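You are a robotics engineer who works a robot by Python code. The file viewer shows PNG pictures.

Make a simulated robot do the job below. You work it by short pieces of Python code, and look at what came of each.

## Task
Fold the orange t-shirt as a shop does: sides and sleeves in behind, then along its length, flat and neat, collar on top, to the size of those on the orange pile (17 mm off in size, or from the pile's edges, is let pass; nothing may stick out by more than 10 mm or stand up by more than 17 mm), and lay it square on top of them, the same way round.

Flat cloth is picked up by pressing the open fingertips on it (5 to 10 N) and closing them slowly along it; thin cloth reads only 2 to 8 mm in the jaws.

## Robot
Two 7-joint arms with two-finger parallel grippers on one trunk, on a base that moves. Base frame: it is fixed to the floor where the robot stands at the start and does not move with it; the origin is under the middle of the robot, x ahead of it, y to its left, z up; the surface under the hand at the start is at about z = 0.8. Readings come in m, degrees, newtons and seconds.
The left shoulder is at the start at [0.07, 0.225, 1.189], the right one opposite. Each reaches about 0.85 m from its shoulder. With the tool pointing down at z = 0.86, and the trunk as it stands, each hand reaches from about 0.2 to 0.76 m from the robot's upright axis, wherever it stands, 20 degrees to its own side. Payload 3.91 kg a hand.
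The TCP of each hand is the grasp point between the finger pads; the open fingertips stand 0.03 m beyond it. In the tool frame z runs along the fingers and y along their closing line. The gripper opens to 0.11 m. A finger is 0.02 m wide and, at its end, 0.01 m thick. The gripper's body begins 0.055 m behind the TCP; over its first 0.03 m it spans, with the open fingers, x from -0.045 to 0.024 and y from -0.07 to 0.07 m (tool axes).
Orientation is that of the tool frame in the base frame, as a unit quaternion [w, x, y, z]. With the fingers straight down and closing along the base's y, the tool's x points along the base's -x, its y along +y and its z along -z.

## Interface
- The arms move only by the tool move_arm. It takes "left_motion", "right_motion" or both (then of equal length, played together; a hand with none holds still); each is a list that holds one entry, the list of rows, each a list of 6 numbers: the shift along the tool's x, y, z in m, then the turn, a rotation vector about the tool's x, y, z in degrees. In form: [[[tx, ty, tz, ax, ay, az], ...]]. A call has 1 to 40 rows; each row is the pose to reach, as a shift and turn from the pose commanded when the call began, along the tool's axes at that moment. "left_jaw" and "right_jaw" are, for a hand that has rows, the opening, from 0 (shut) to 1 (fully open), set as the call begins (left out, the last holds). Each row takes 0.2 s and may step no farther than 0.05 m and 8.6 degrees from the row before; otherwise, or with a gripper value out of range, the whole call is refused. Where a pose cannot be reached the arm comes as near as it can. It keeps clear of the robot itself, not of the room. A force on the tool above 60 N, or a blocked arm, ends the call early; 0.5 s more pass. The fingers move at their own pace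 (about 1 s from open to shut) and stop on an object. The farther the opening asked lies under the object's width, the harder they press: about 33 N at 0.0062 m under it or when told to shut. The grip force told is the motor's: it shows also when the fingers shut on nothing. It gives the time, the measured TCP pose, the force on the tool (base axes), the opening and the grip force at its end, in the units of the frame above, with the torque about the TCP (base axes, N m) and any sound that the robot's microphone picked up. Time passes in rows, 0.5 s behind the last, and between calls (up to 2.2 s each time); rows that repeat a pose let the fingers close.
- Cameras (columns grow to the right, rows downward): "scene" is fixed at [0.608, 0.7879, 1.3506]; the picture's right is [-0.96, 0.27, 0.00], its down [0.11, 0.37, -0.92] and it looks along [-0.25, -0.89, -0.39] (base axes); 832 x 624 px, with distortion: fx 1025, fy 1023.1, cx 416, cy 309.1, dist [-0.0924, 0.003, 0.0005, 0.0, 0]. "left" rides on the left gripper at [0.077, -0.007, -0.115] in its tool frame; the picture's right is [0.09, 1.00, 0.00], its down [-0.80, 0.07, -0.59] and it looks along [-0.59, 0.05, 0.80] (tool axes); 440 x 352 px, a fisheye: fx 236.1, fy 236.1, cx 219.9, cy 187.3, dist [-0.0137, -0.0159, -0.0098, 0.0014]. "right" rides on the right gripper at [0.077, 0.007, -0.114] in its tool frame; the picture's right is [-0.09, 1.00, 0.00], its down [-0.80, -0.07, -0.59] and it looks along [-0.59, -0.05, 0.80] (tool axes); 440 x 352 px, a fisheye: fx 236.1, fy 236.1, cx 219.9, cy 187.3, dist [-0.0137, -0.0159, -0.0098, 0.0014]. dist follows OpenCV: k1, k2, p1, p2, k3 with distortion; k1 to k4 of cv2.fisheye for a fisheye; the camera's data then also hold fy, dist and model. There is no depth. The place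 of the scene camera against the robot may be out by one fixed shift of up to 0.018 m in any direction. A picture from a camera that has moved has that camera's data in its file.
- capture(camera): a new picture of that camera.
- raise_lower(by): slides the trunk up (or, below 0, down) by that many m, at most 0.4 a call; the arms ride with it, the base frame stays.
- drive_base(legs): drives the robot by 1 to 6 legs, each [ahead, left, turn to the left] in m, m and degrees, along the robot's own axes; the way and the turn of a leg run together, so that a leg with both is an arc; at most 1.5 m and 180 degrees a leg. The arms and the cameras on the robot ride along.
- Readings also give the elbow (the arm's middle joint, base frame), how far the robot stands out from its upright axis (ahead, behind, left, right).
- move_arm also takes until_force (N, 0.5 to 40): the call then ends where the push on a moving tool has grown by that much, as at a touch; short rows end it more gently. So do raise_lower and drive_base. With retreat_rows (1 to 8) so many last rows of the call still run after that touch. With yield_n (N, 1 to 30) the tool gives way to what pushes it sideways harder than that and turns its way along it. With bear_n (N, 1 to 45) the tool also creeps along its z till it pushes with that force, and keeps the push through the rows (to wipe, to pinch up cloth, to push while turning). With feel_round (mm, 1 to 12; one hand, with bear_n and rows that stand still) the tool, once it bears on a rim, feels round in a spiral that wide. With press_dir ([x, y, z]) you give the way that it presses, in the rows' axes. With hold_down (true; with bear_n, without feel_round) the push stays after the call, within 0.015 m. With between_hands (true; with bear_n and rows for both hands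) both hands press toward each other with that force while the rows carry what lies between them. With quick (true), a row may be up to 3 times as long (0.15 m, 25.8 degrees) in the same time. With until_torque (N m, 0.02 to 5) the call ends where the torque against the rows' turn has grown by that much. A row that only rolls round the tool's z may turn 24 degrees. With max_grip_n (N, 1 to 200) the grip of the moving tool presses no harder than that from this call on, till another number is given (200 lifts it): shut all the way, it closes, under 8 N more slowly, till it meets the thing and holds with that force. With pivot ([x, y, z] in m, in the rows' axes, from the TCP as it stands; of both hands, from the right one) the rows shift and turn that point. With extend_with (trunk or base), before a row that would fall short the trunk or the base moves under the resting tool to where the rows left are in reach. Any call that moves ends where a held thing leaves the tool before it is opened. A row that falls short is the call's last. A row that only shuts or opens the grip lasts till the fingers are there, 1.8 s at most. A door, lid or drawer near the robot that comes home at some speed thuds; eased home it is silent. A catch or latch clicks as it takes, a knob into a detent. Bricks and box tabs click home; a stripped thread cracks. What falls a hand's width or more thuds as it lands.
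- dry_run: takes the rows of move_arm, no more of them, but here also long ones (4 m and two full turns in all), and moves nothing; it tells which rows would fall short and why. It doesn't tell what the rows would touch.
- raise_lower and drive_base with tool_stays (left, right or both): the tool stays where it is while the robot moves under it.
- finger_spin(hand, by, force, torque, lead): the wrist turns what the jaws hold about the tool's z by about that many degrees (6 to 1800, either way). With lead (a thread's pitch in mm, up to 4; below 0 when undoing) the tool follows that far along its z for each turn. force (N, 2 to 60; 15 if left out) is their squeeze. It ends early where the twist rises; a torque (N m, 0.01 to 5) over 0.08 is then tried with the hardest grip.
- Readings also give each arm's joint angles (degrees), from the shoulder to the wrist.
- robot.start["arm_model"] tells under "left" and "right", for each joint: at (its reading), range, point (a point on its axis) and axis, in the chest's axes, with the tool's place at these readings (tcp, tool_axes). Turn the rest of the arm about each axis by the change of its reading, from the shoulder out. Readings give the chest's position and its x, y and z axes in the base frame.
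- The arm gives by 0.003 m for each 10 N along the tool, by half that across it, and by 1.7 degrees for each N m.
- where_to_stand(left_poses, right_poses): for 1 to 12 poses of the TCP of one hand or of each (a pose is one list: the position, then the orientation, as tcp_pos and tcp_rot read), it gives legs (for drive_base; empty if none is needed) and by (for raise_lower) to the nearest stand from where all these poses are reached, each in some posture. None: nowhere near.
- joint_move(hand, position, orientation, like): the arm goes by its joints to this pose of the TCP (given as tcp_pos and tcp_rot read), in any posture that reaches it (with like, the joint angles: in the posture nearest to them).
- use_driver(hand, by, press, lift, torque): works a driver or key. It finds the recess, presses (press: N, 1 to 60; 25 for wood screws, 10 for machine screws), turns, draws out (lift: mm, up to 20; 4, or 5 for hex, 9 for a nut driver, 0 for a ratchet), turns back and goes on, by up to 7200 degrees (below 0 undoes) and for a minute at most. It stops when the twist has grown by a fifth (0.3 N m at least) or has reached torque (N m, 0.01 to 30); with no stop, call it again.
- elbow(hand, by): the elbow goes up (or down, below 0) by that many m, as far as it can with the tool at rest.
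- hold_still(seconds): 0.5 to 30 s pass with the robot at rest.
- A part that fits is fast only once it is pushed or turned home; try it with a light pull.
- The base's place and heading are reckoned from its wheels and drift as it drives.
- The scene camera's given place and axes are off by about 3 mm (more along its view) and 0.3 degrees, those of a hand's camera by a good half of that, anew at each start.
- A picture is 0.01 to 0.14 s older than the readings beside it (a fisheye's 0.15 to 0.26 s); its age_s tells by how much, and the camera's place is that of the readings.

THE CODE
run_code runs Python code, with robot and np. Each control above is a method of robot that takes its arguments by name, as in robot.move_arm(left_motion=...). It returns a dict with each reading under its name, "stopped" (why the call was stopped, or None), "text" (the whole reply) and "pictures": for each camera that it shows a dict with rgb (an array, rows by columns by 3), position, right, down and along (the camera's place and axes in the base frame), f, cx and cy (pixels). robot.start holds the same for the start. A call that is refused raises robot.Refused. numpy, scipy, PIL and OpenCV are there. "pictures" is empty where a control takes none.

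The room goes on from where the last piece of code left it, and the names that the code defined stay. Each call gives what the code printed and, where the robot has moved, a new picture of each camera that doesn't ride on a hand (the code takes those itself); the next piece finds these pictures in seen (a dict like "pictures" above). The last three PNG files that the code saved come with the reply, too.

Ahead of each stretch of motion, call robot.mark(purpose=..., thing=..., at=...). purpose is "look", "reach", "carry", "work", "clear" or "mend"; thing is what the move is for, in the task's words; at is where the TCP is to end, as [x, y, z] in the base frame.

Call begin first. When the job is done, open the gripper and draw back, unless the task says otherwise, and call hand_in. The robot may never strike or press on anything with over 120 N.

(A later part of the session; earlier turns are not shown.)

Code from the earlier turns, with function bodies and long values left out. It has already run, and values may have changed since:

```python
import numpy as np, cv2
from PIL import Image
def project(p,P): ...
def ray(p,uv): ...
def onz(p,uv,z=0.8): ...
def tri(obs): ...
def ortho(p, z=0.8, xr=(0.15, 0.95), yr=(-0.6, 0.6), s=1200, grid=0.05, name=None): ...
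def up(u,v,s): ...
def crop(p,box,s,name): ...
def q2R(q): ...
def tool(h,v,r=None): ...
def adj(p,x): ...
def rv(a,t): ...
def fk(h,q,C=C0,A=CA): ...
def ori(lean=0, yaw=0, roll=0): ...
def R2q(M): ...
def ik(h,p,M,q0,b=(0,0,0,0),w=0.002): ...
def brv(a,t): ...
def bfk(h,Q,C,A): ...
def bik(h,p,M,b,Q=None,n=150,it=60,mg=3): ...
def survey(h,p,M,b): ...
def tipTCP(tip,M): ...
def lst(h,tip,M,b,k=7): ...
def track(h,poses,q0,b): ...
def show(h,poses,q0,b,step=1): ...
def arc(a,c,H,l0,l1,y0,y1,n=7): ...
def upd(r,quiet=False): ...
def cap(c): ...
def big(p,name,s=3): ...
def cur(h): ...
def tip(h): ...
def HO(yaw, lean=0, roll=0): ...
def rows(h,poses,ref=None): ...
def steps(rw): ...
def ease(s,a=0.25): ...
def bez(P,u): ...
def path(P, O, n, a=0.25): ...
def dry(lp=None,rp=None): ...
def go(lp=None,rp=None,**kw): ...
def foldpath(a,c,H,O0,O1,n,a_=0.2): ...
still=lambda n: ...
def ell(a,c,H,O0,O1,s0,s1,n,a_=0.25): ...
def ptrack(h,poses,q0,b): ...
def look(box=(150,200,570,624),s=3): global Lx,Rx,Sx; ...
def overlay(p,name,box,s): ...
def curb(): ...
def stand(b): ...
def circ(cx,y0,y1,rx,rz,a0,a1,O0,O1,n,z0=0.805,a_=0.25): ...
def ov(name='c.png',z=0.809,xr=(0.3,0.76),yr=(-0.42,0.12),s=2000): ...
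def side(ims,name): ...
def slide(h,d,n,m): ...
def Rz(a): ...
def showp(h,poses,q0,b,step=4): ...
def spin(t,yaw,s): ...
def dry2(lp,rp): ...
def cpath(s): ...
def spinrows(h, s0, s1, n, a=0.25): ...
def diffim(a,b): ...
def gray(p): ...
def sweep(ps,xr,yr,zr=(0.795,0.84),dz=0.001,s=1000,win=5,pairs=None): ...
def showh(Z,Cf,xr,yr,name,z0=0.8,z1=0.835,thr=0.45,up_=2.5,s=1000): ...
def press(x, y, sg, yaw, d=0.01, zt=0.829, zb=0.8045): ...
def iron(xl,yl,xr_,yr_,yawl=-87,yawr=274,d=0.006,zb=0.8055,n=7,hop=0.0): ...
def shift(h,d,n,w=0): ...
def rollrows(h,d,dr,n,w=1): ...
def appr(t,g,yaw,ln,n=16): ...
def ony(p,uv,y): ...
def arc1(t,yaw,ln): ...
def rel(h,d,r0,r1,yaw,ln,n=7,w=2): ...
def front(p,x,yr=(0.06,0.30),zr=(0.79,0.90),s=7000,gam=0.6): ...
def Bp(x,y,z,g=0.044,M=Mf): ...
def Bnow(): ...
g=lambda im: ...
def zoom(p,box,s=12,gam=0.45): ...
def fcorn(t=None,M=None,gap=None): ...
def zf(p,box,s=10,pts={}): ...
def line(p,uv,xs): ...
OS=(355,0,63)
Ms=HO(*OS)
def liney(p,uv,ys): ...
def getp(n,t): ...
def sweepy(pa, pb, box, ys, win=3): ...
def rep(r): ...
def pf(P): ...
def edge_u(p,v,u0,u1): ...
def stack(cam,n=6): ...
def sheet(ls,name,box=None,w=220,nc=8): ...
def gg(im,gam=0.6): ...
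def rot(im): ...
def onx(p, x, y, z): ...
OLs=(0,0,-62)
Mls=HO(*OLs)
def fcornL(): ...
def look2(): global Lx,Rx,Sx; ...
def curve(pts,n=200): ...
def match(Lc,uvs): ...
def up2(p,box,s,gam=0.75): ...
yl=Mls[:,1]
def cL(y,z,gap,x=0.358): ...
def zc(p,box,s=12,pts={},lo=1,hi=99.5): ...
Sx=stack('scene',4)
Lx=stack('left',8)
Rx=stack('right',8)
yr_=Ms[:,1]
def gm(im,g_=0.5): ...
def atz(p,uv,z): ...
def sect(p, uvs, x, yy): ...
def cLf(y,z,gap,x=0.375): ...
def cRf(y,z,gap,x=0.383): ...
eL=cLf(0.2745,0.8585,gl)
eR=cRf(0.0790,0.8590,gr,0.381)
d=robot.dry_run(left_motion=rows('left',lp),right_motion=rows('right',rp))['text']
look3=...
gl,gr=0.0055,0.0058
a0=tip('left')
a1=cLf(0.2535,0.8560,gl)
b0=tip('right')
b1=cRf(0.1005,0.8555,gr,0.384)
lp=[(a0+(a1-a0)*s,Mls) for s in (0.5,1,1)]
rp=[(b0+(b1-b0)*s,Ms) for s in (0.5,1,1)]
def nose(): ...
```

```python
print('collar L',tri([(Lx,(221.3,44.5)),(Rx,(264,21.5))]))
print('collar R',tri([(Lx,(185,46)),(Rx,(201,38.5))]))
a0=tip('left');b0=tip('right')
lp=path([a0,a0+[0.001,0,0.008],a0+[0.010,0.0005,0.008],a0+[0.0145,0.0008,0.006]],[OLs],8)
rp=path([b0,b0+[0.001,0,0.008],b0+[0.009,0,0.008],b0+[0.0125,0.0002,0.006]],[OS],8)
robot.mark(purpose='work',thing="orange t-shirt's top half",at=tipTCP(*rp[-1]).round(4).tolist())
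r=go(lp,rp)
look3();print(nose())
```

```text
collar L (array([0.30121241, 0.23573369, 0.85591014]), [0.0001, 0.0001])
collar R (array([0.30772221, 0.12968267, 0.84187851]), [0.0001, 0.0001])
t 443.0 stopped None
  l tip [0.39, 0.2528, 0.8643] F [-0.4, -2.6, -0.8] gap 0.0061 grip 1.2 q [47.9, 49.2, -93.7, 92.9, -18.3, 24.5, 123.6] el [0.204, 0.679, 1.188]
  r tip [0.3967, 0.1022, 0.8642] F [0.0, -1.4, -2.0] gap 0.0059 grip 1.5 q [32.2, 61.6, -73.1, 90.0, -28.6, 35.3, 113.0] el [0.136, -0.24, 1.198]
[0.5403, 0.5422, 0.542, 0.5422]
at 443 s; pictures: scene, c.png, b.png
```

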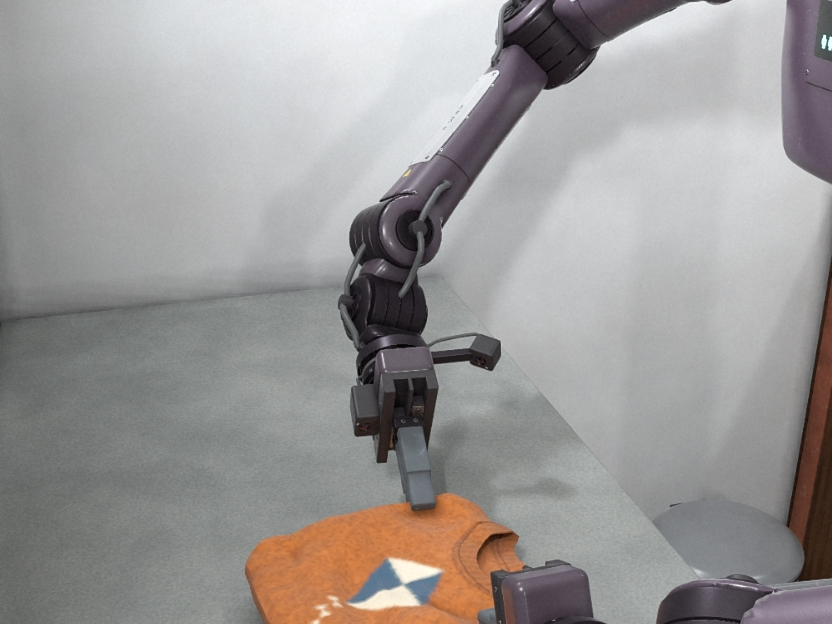

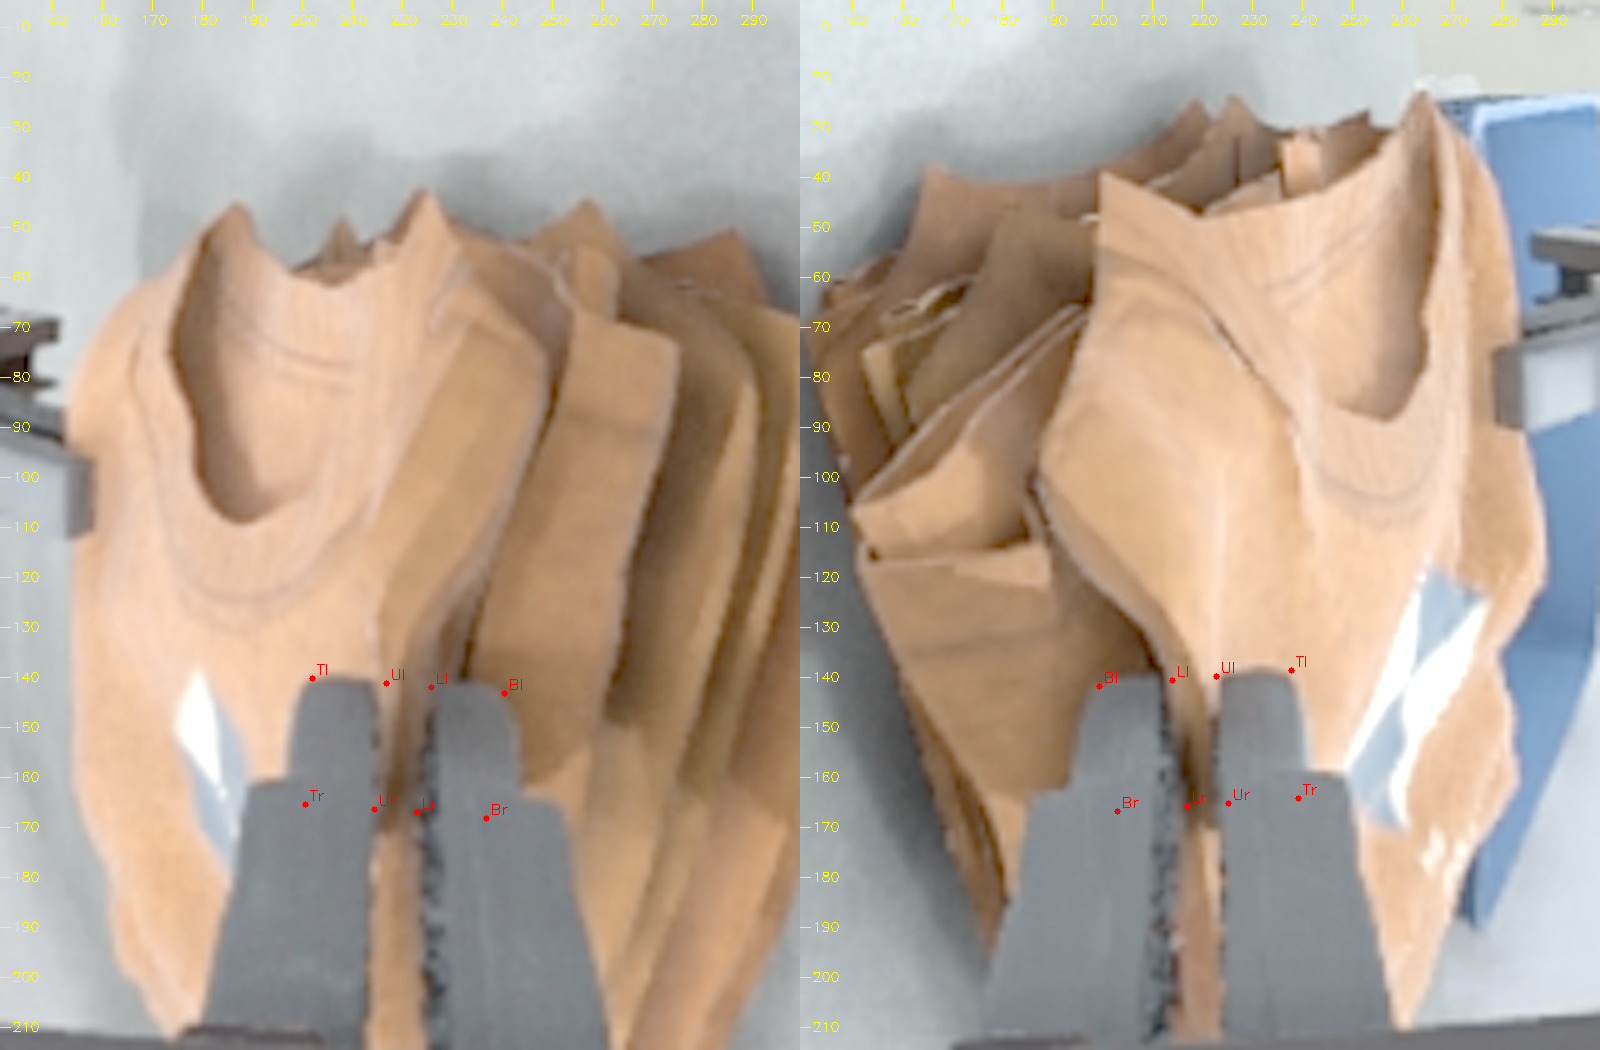

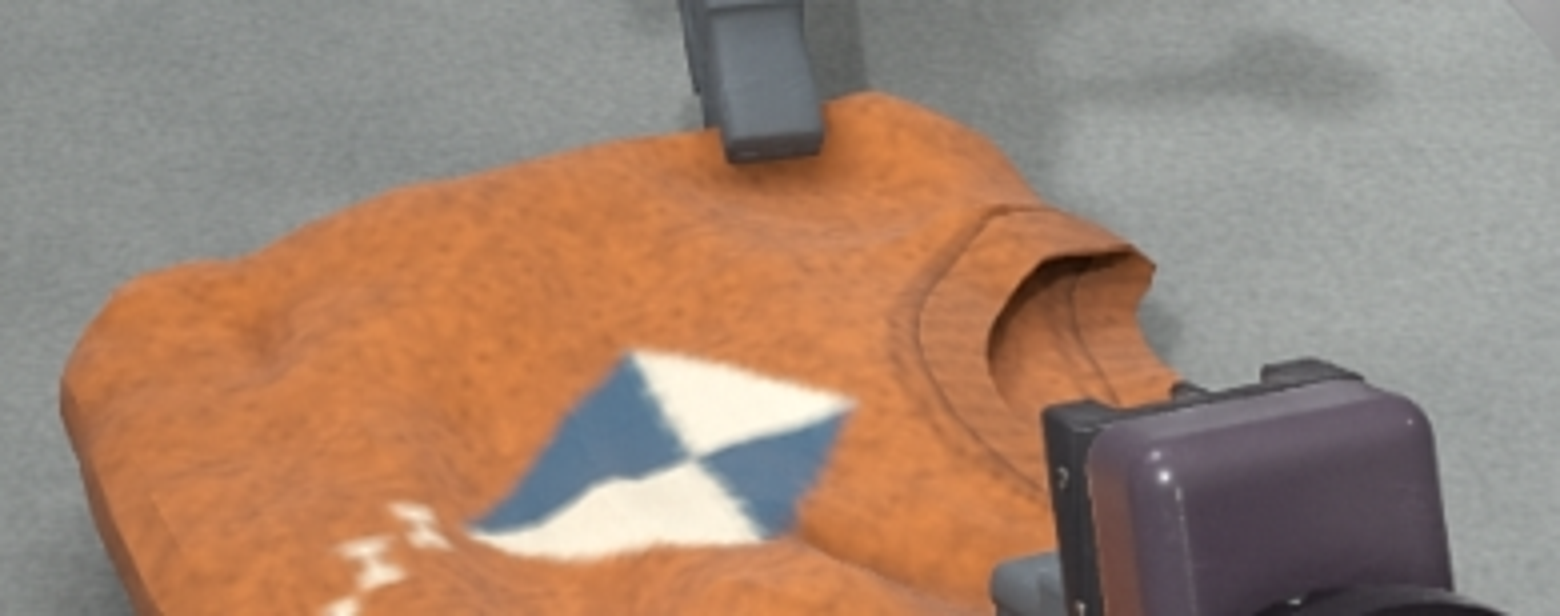

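```python
Lx=stack('left',10);Rx=stack('right',10)
Image.fromarray(np.hstack([zoom(Lx,(175,35,295,125),7),zoom(Rx,(140,15,280,105),7)])).save('a.png')
for nm,a,b in [('L',(224.5,42.5),(264,22.5)),('R',(187,45),(200,39))]:
    X,e=tri([(Lx,a),(Rx,b)]);print(nm,X.round(4),e,pf(X).round(4))
```

```text
L [0.3147 0.2368 0.8601] [0.0003, 0.0003] [0.3179 0.2429]
R [0.3212 0.1299 0.8457] [0.0002, 0.0002] [0.318  0.1358]
at 443 s; pictures: a.png
```

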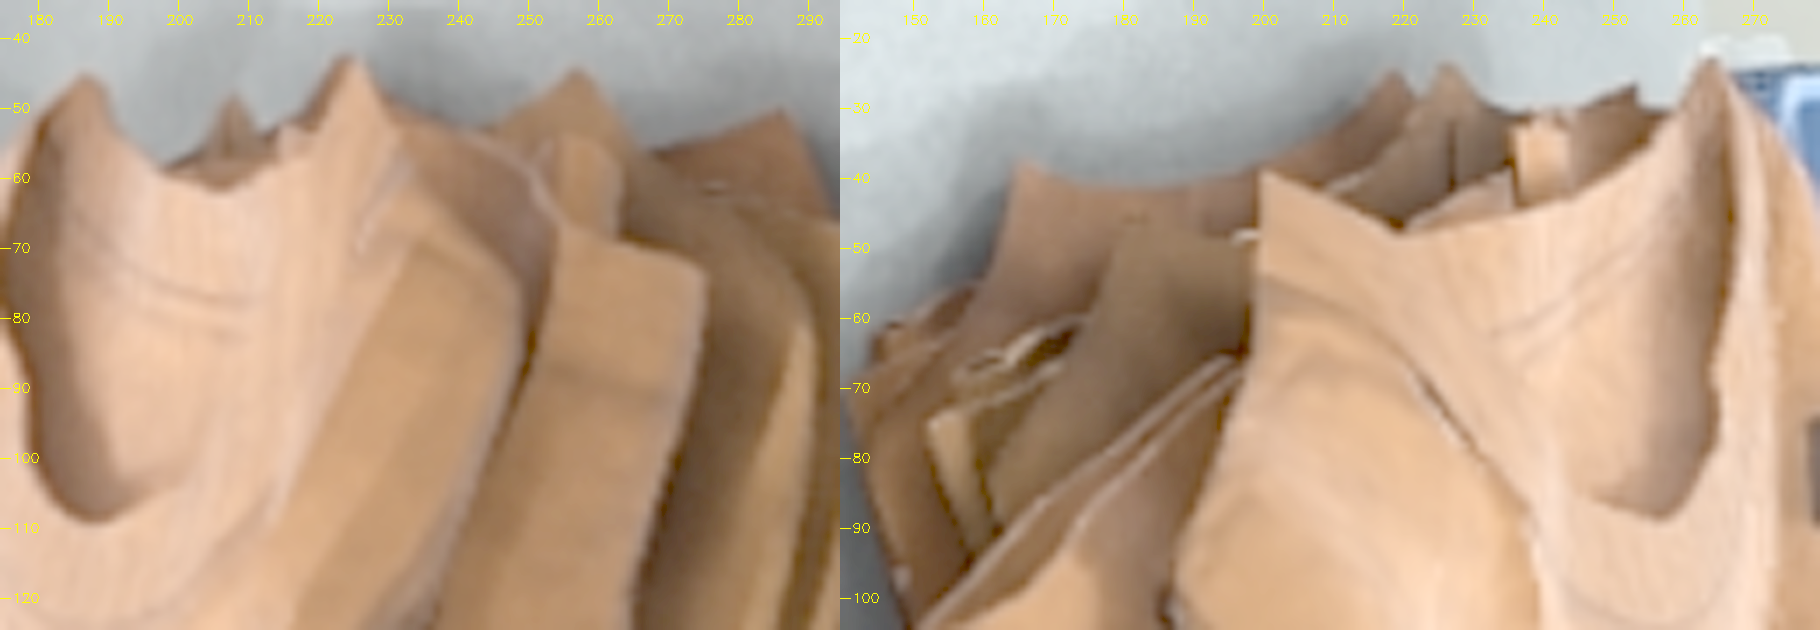

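```python
a0=tip('left');b0=tip('right')
lp=path([a0,a0+[-0.002,0.001,0],a0+[-0.0025,0.002,-0.0050]],[OLs],4)
rp=path([b0,b0+[-0.002,-0.001,0],b0+[-0.0025,-0.002,-0.0050]],[OS],4)
robot.mark(purpose='work',thing="orange t-shirt's top half",at=tipTCP(*rp[-1]).round(4).tolist())
r=go(lp,rp)
look3();print(nose())
```

```text
t 444.5 stopped None
  l tip [0.3877, 0.2545, 0.8593] F [0.5, -3.1, 0.3] gap 0.0061 grip 1.0 q [47.5, 49.1, -93.8, 92.7, -18.3, 24.2, 123.1] el [0.203, 0.678, 1.186]
  r tip [0.3938, 0.0999, 0.8591] F [1.3, -1.1, 0.3] gap 0.0061 grip 1.6 q [32.4, 61.2, -73.5, 89.1, -29.3, 35.6, 112.6] el [0.137, -0.239, 1.197]
[0.5396, 0.5411, 0.5409, 0.541]
at 445 s; pictures: scene, c.png, b.png
```

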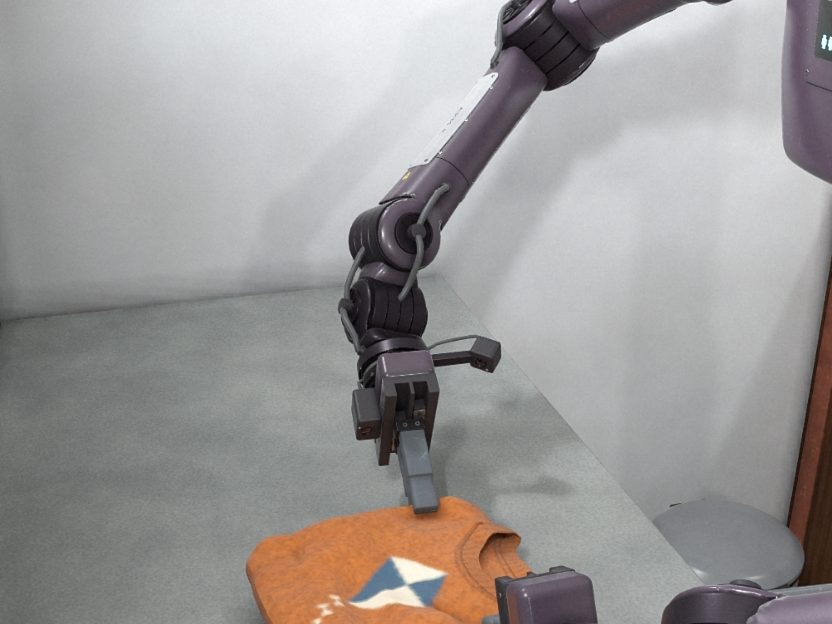

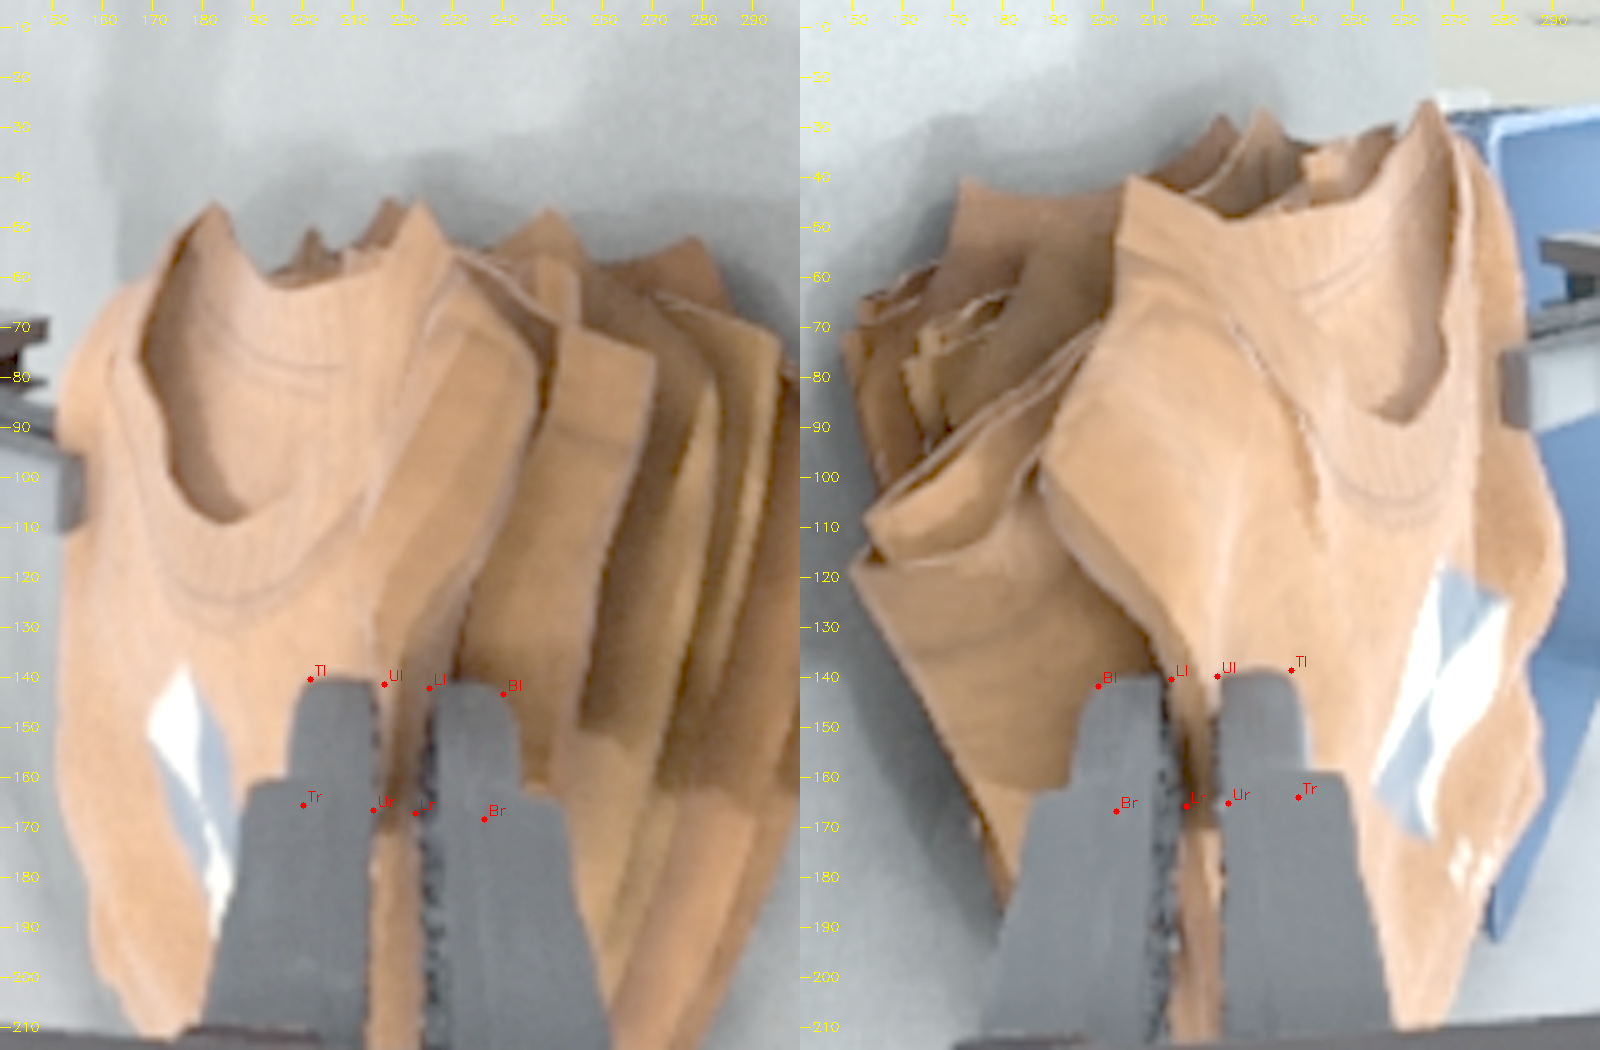

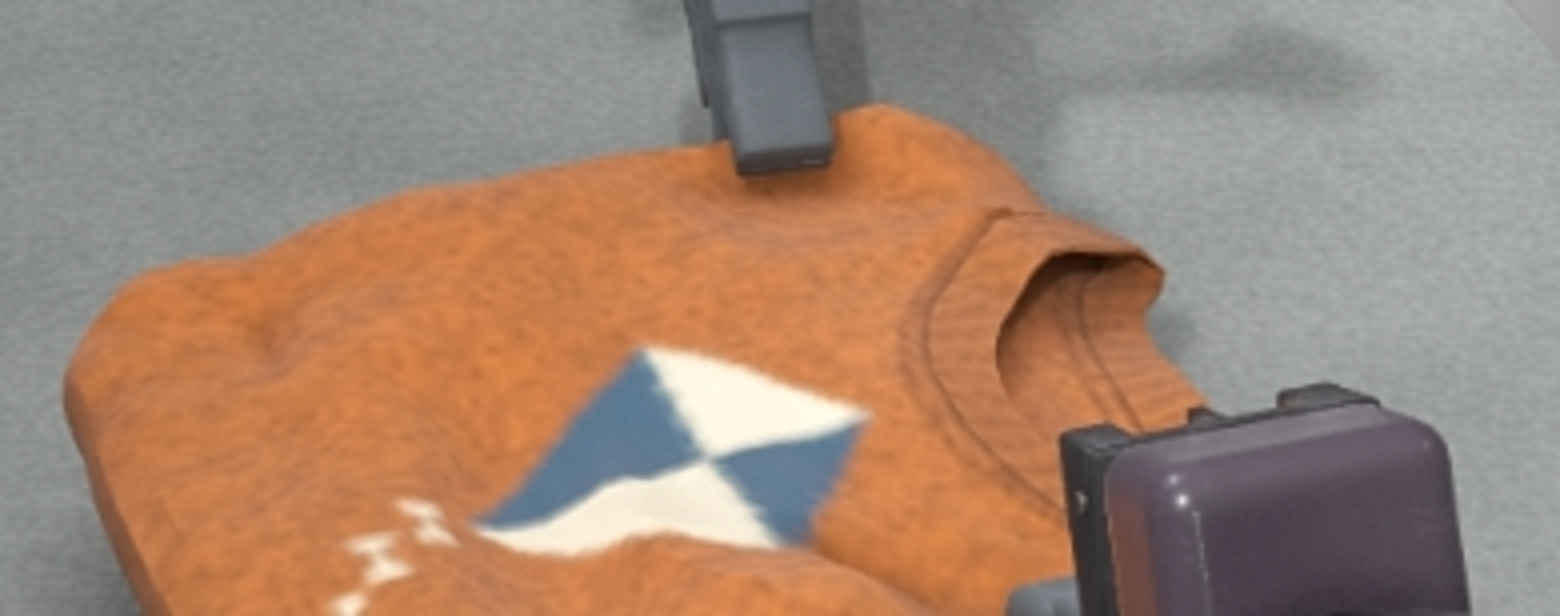

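```python
gp=0.020
a0=tip('left');a1=a0-yl*(gp-0.0061)/2*0.9
b0=tip('right');b1=b0+yr_*(gp-0.0061)/2*0.9
lp=[(a1,Mls),(a1,Mls),(a1+[0,0.0005,0.0005],Mls)]+path([a1+[0,0.0005,0.0005],a1+[0,0.013,0.005],a1+[-0.002,0.026,0.012],a1+[-0.016,0.036,0.018]],[OLs],7)
rp=[(b1,Ms),(b1,Ms),(b1+[0,-0.0005,0.0005],Ms)]+path([b1+[0,-0.0005,0.0005],b1+[-0.001,-0.013,0.005],b1+[-0.004,-0.028,0.012],b1+[-0.016,-0.040,0.019]],[OS],7)
robot.mark(purpose='clear',thing="orange t-shirt's top half",at=tipTCP(*rp[-1]).round(4).tolist())
r=go(lp,rp,left_jaw=gp/0.11,right_jaw=gp/0.11)
look3();print(nose())
```

```text
t 447.0 stopped None
  l tip [0.3715, 0.2881, 0.8829] F [2.3, -2.9, -0.7] gap 0.02 grip 0.1 q [47.4, 57.2, -92.8, 99.3, -19.5, 25.9, 122.5] el [0.179, 0.706, 1.208]
  r tip [0.3785, 0.0626, 0.884] F [0.8, 0.4, -1.7] gap 0.02 grip 0.1 q [30.4, 69.3, -71.5, 94.2, -28.8, 38.7, 112.9] el [0.114, -0.259, 1.227]
[0.5397, 0.5413, 0.541, 0.5413]
at 447 s; pictures: scene, c.png, b.png
```

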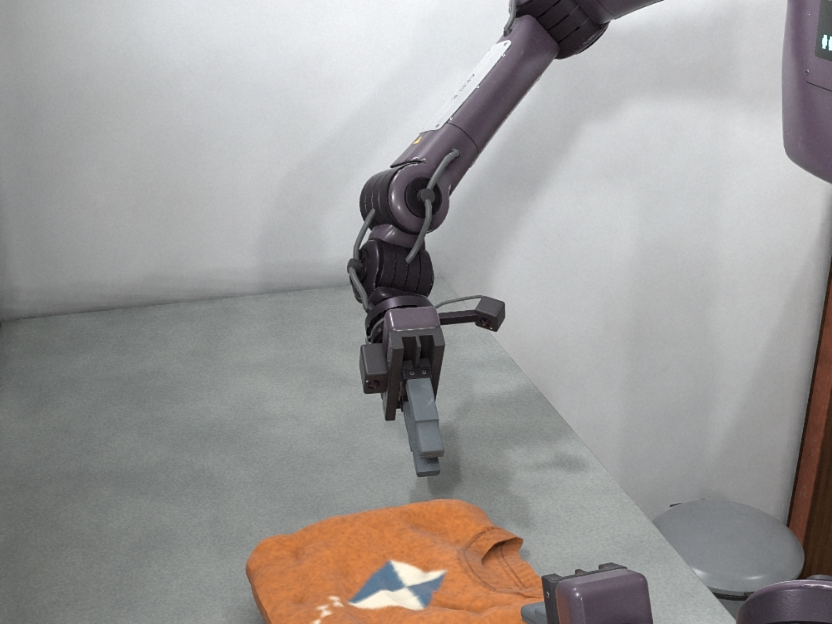

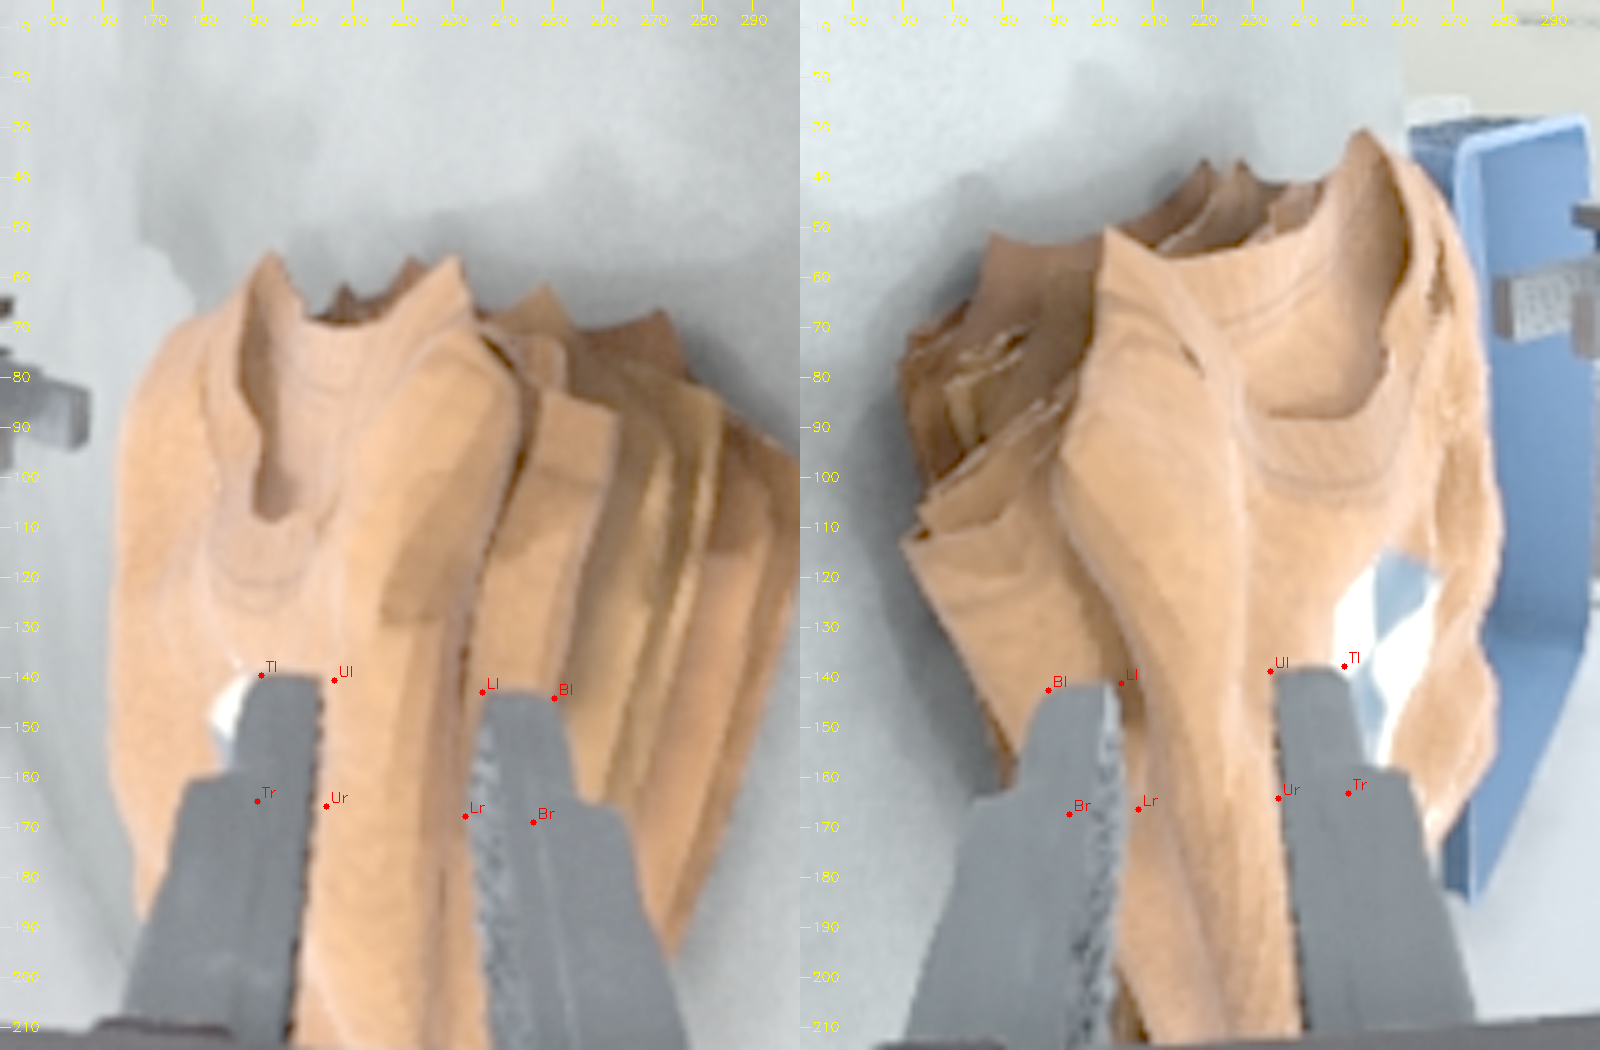

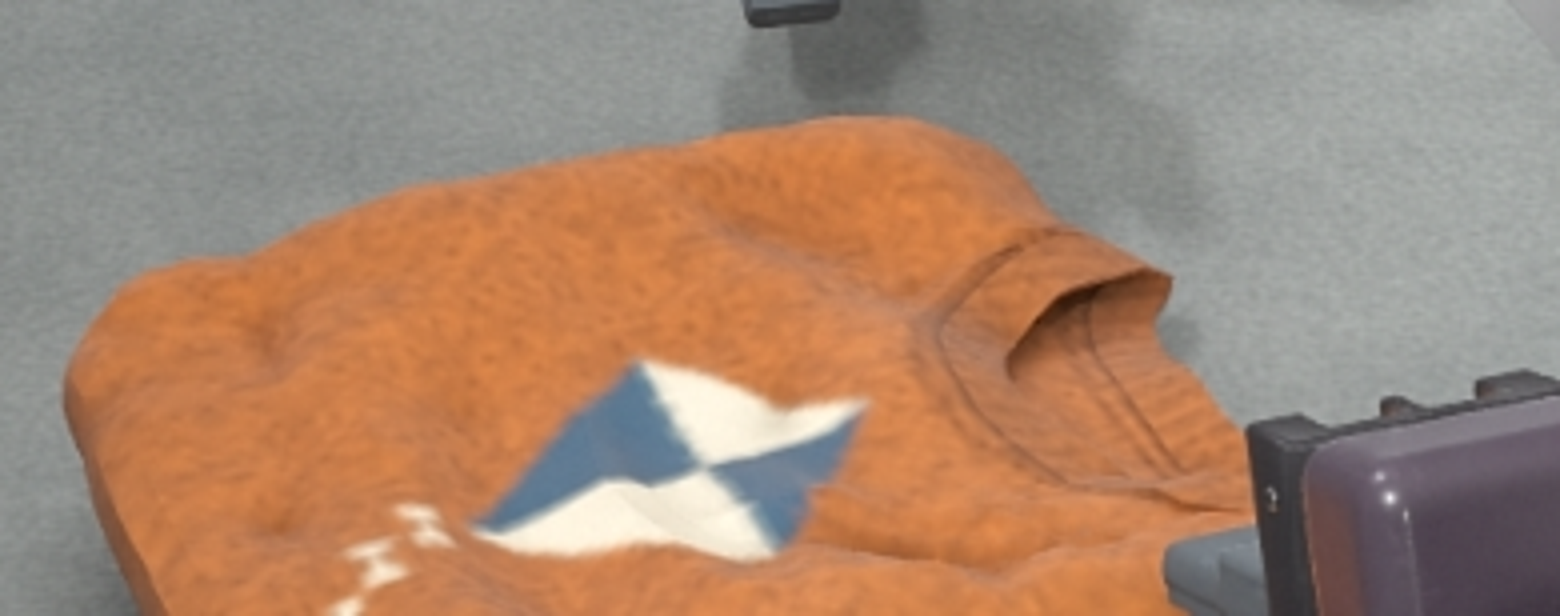

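```python
LA=stack('left',8);RA=stack('right',8);SA=stack('scene',6)
for nm,a,b in [('L',(230,55.5),(252,30)),('R',(194,55),(201.3,49.5))]:
    X,e=tri([(LA,a),(RA,b)]);print(nm,X.round(4),e,pf(X).round(4))
lp=path([tip('left'),[0.372,0.302,0.920],[0.390,0.285,0.962]],[OLs,(0,0,-8)],10)
rp=path([tip('right'),[0.378,0.048,0.920],[0.395,0.075,0.962]],[OS,(358,0,8)],10)
print(steps(rows('left',lp)),steps(rows('right',rp)))
d=robot.dry_run(left_motion=rows('left',lp),right_motion=rows('right',rp))['text'];print(d)
if d.startswith('every'):
    robot.mark(purpose='clear',thing="orange t-shirt",at=tipTCP(*rp[-1]).round(4).tolist())
    r=go(lp,rp,left_jaw=1,right_jaw=1)
    LB=stack('left',12);RB=stack('right',12);SB=stack('scene',6)
    print(LB['position'],RB['position'])
    Image.fromarray(np.hstack([cv2.resize(p['rgb'],None,fx=2,fy=2,interpolation=cv2.INTER_CUBIC) for p in(LB,RB)])).save('a.png')
    Image.fromarray(np.hstack([gm(ortho(p,0.85,(0.28,0.57),(0.05,0.31),3400,0.02),0.6) for p in(LB,RB)])).save('b.png')
```

```text
L [0.3078 0.2348 0.8519] [0.0001, 0.0001] [0.3109 0.2414]
R [0.3169 0.1294 0.8411] [0.0005, 0.0005] [0.3137 0.1357]
(np.float64(0.014), np.float64(7.2)) (np.float64(0.015), np.float64(7.3))
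every row is in reach
t 449.6 stopped None
  l tip [0.3902, 0.2847, 0.9621] F [-0.6, 0.1, -1.4] gap 0.1098 grip 0.1 q [83.1, 31.6, -95.9, 111.5, -75.1, -8.7, 168.6] el [0.312, 0.605, 1.295]
  r tip [0.3947, 0.0747, 0.9621] F [0.4, 0.2, -1.5] gap 0.1101 grip 0.1 q [71.4, 53.7, -81.9, 116.6, -80.6, -10.2, 152.1] el [0.231, -0.215, 1.27]
[0.3114 0.2979 1.106 ] [0.3174 0.064  1.106 ]
at 450 s; pictures: scene, a.png, b.png
```

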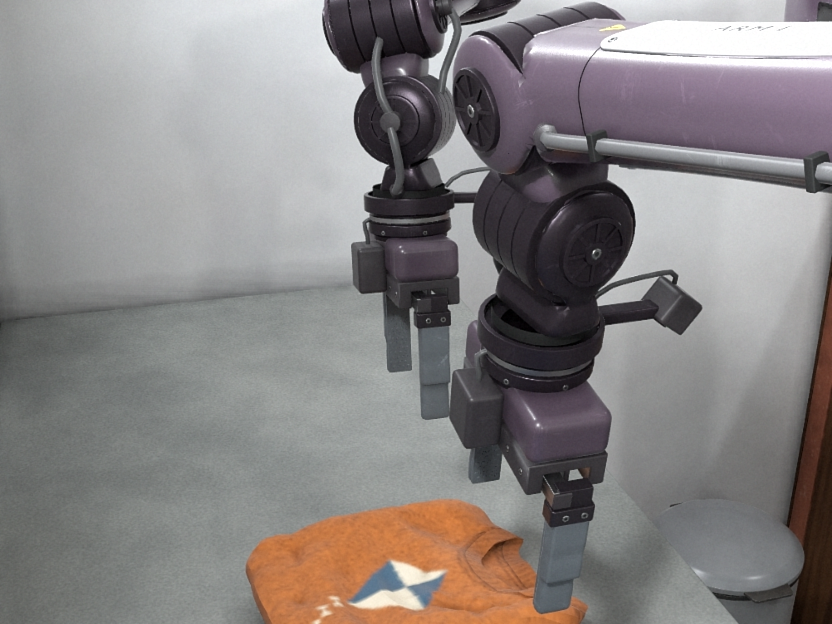

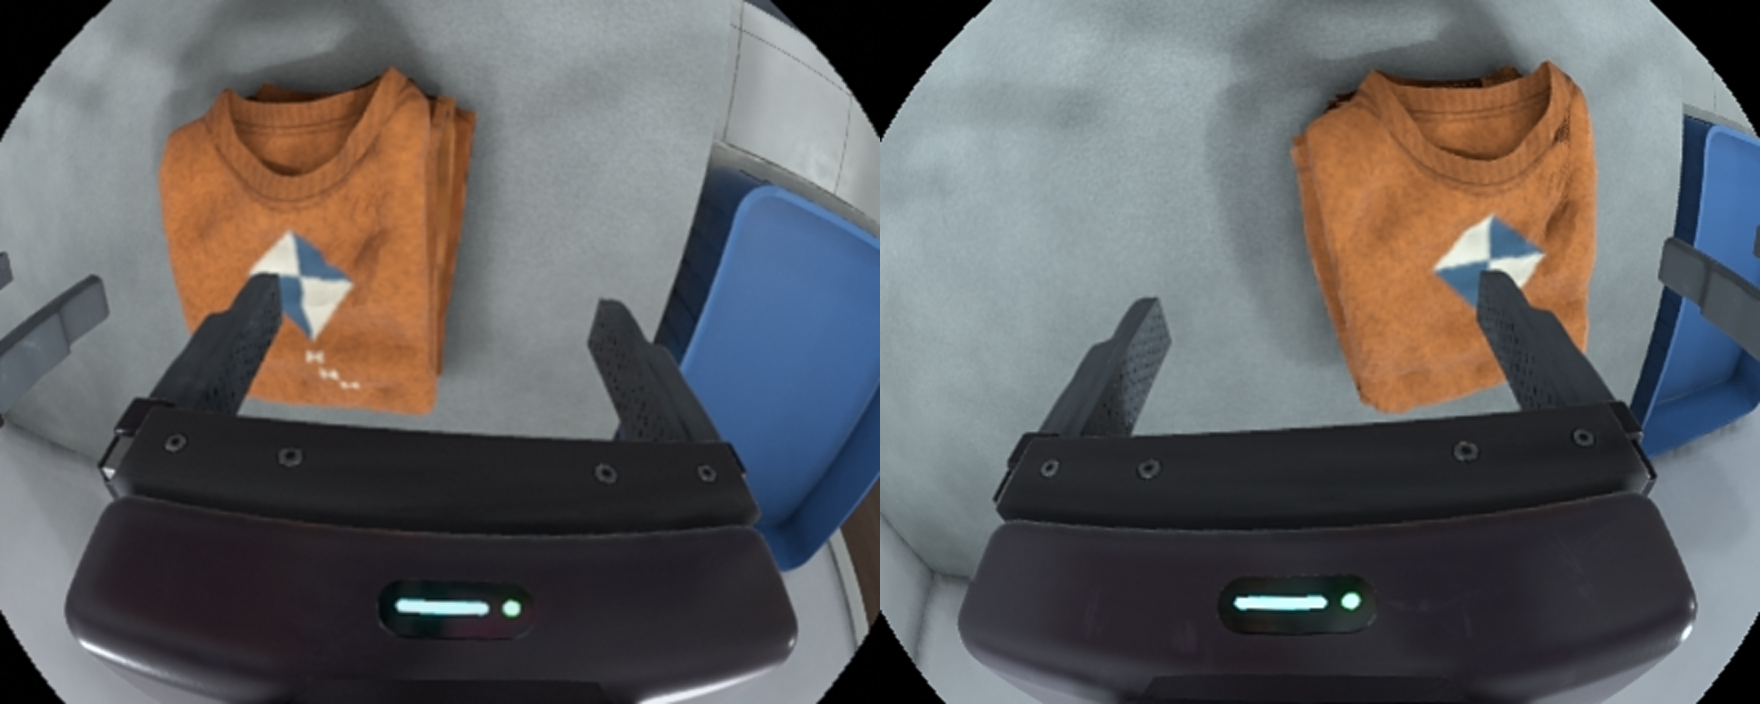

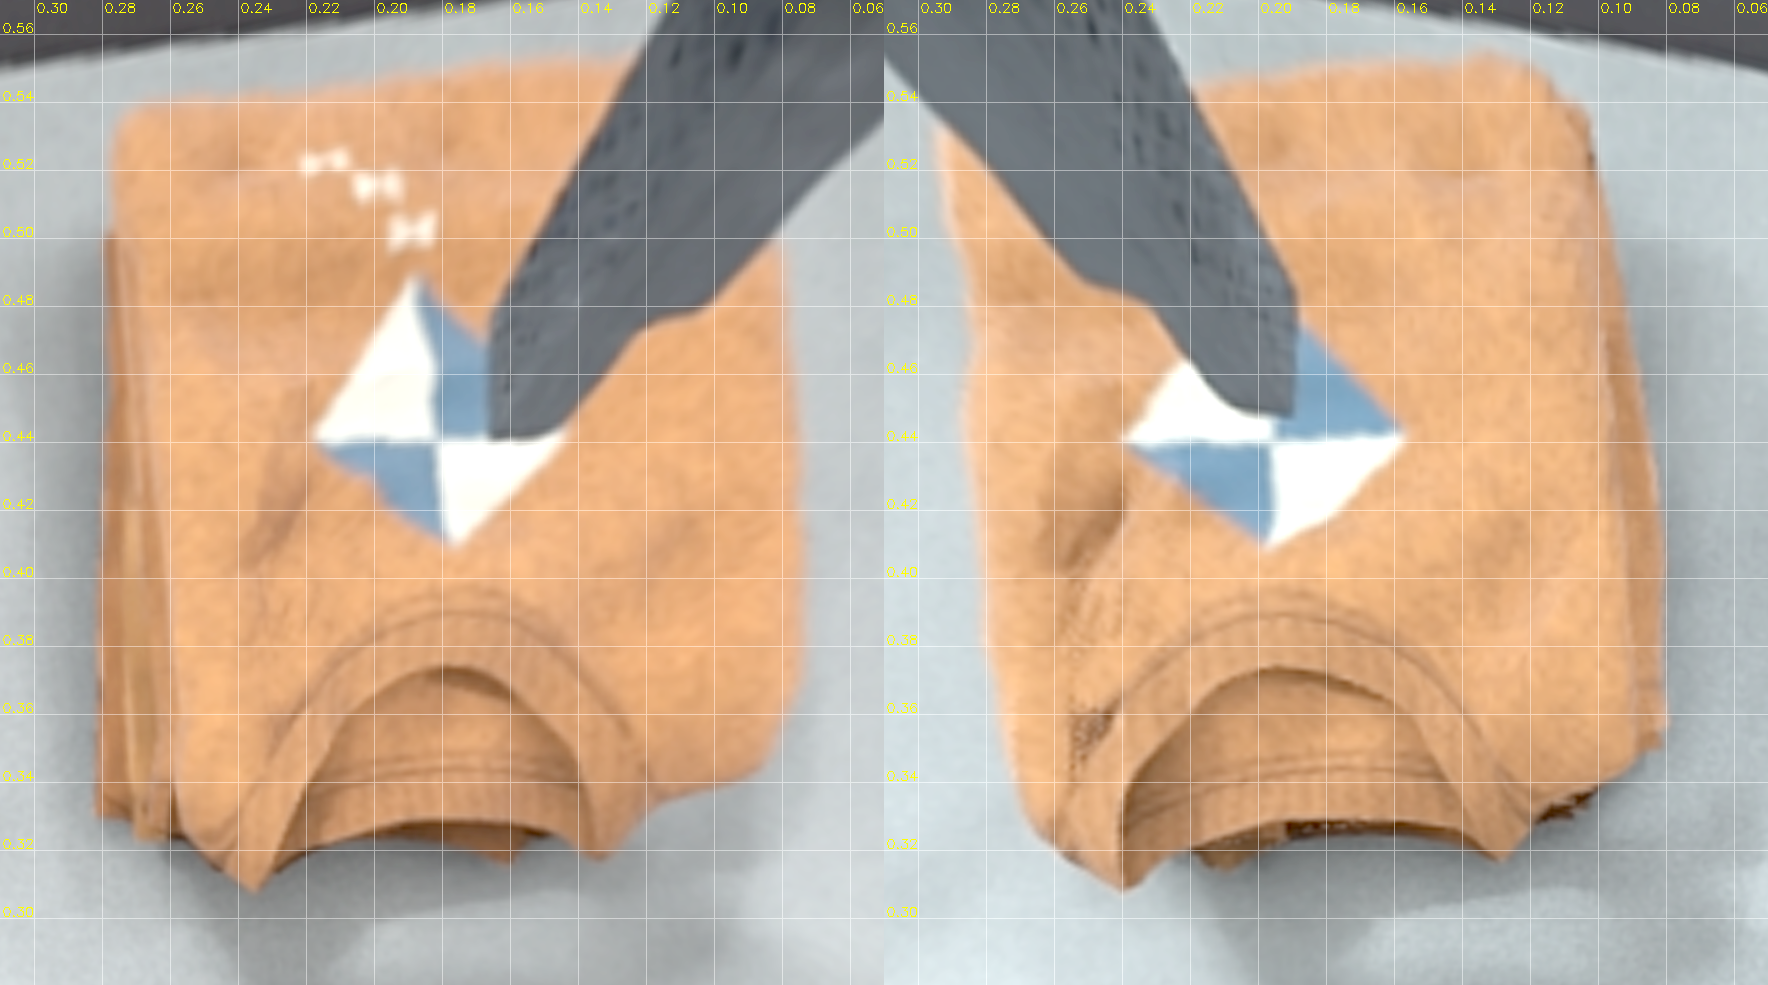

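```python
RB=stack('right',24);LB=stack('left',24)
def enh(im):
    a=np.log(im[...,0].astype(np.float32)+5);b=a-0.8*cv2.GaussianBlur(a,(0,0),40);l,h=np.percentile(b,[2,99]);return np.repeat(np.clip((b-l)/(h-l)*255,0,255).astype(np.uint8)[...,None],3,2)
a=gm(ortho(LB,0.85,(0.30,0.555),(0.235,0.30),4300,0.01),0.6);b=gm(ortho(RB,0.85,(0.30,0.555),(0.065,0.13),4300,0.01),0.6)
a2=enh(ortho(LB,0.85,(0.30,0.555),(0.235,0.30),4300,None));b2=enh(ortho(RB,0.85,(0.30,0.555),(0.065,0.13),4300,None))
Image.fromarray(np.hstack([a,a2,b,b2])).save('a.png')
xr=(0.30,0.555);yr=(0.07,0.295)
Z,Cf,X,Y=sweep([LB,RB,SB],xr,yr,(0.84,0.895),pairs=[(0,1)])
showh(Z,Cf,xr,yr,'b.png',0.85,0.885,0.4,4)
ok=Cf>0.55;print(np.percentile(Z[ok],[5,25,50,75,95,99]))
```

```text
[0.849 0.862 0.869 0.871 0.878 0.889]
at 450 s; pictures: a.png, b.png
```

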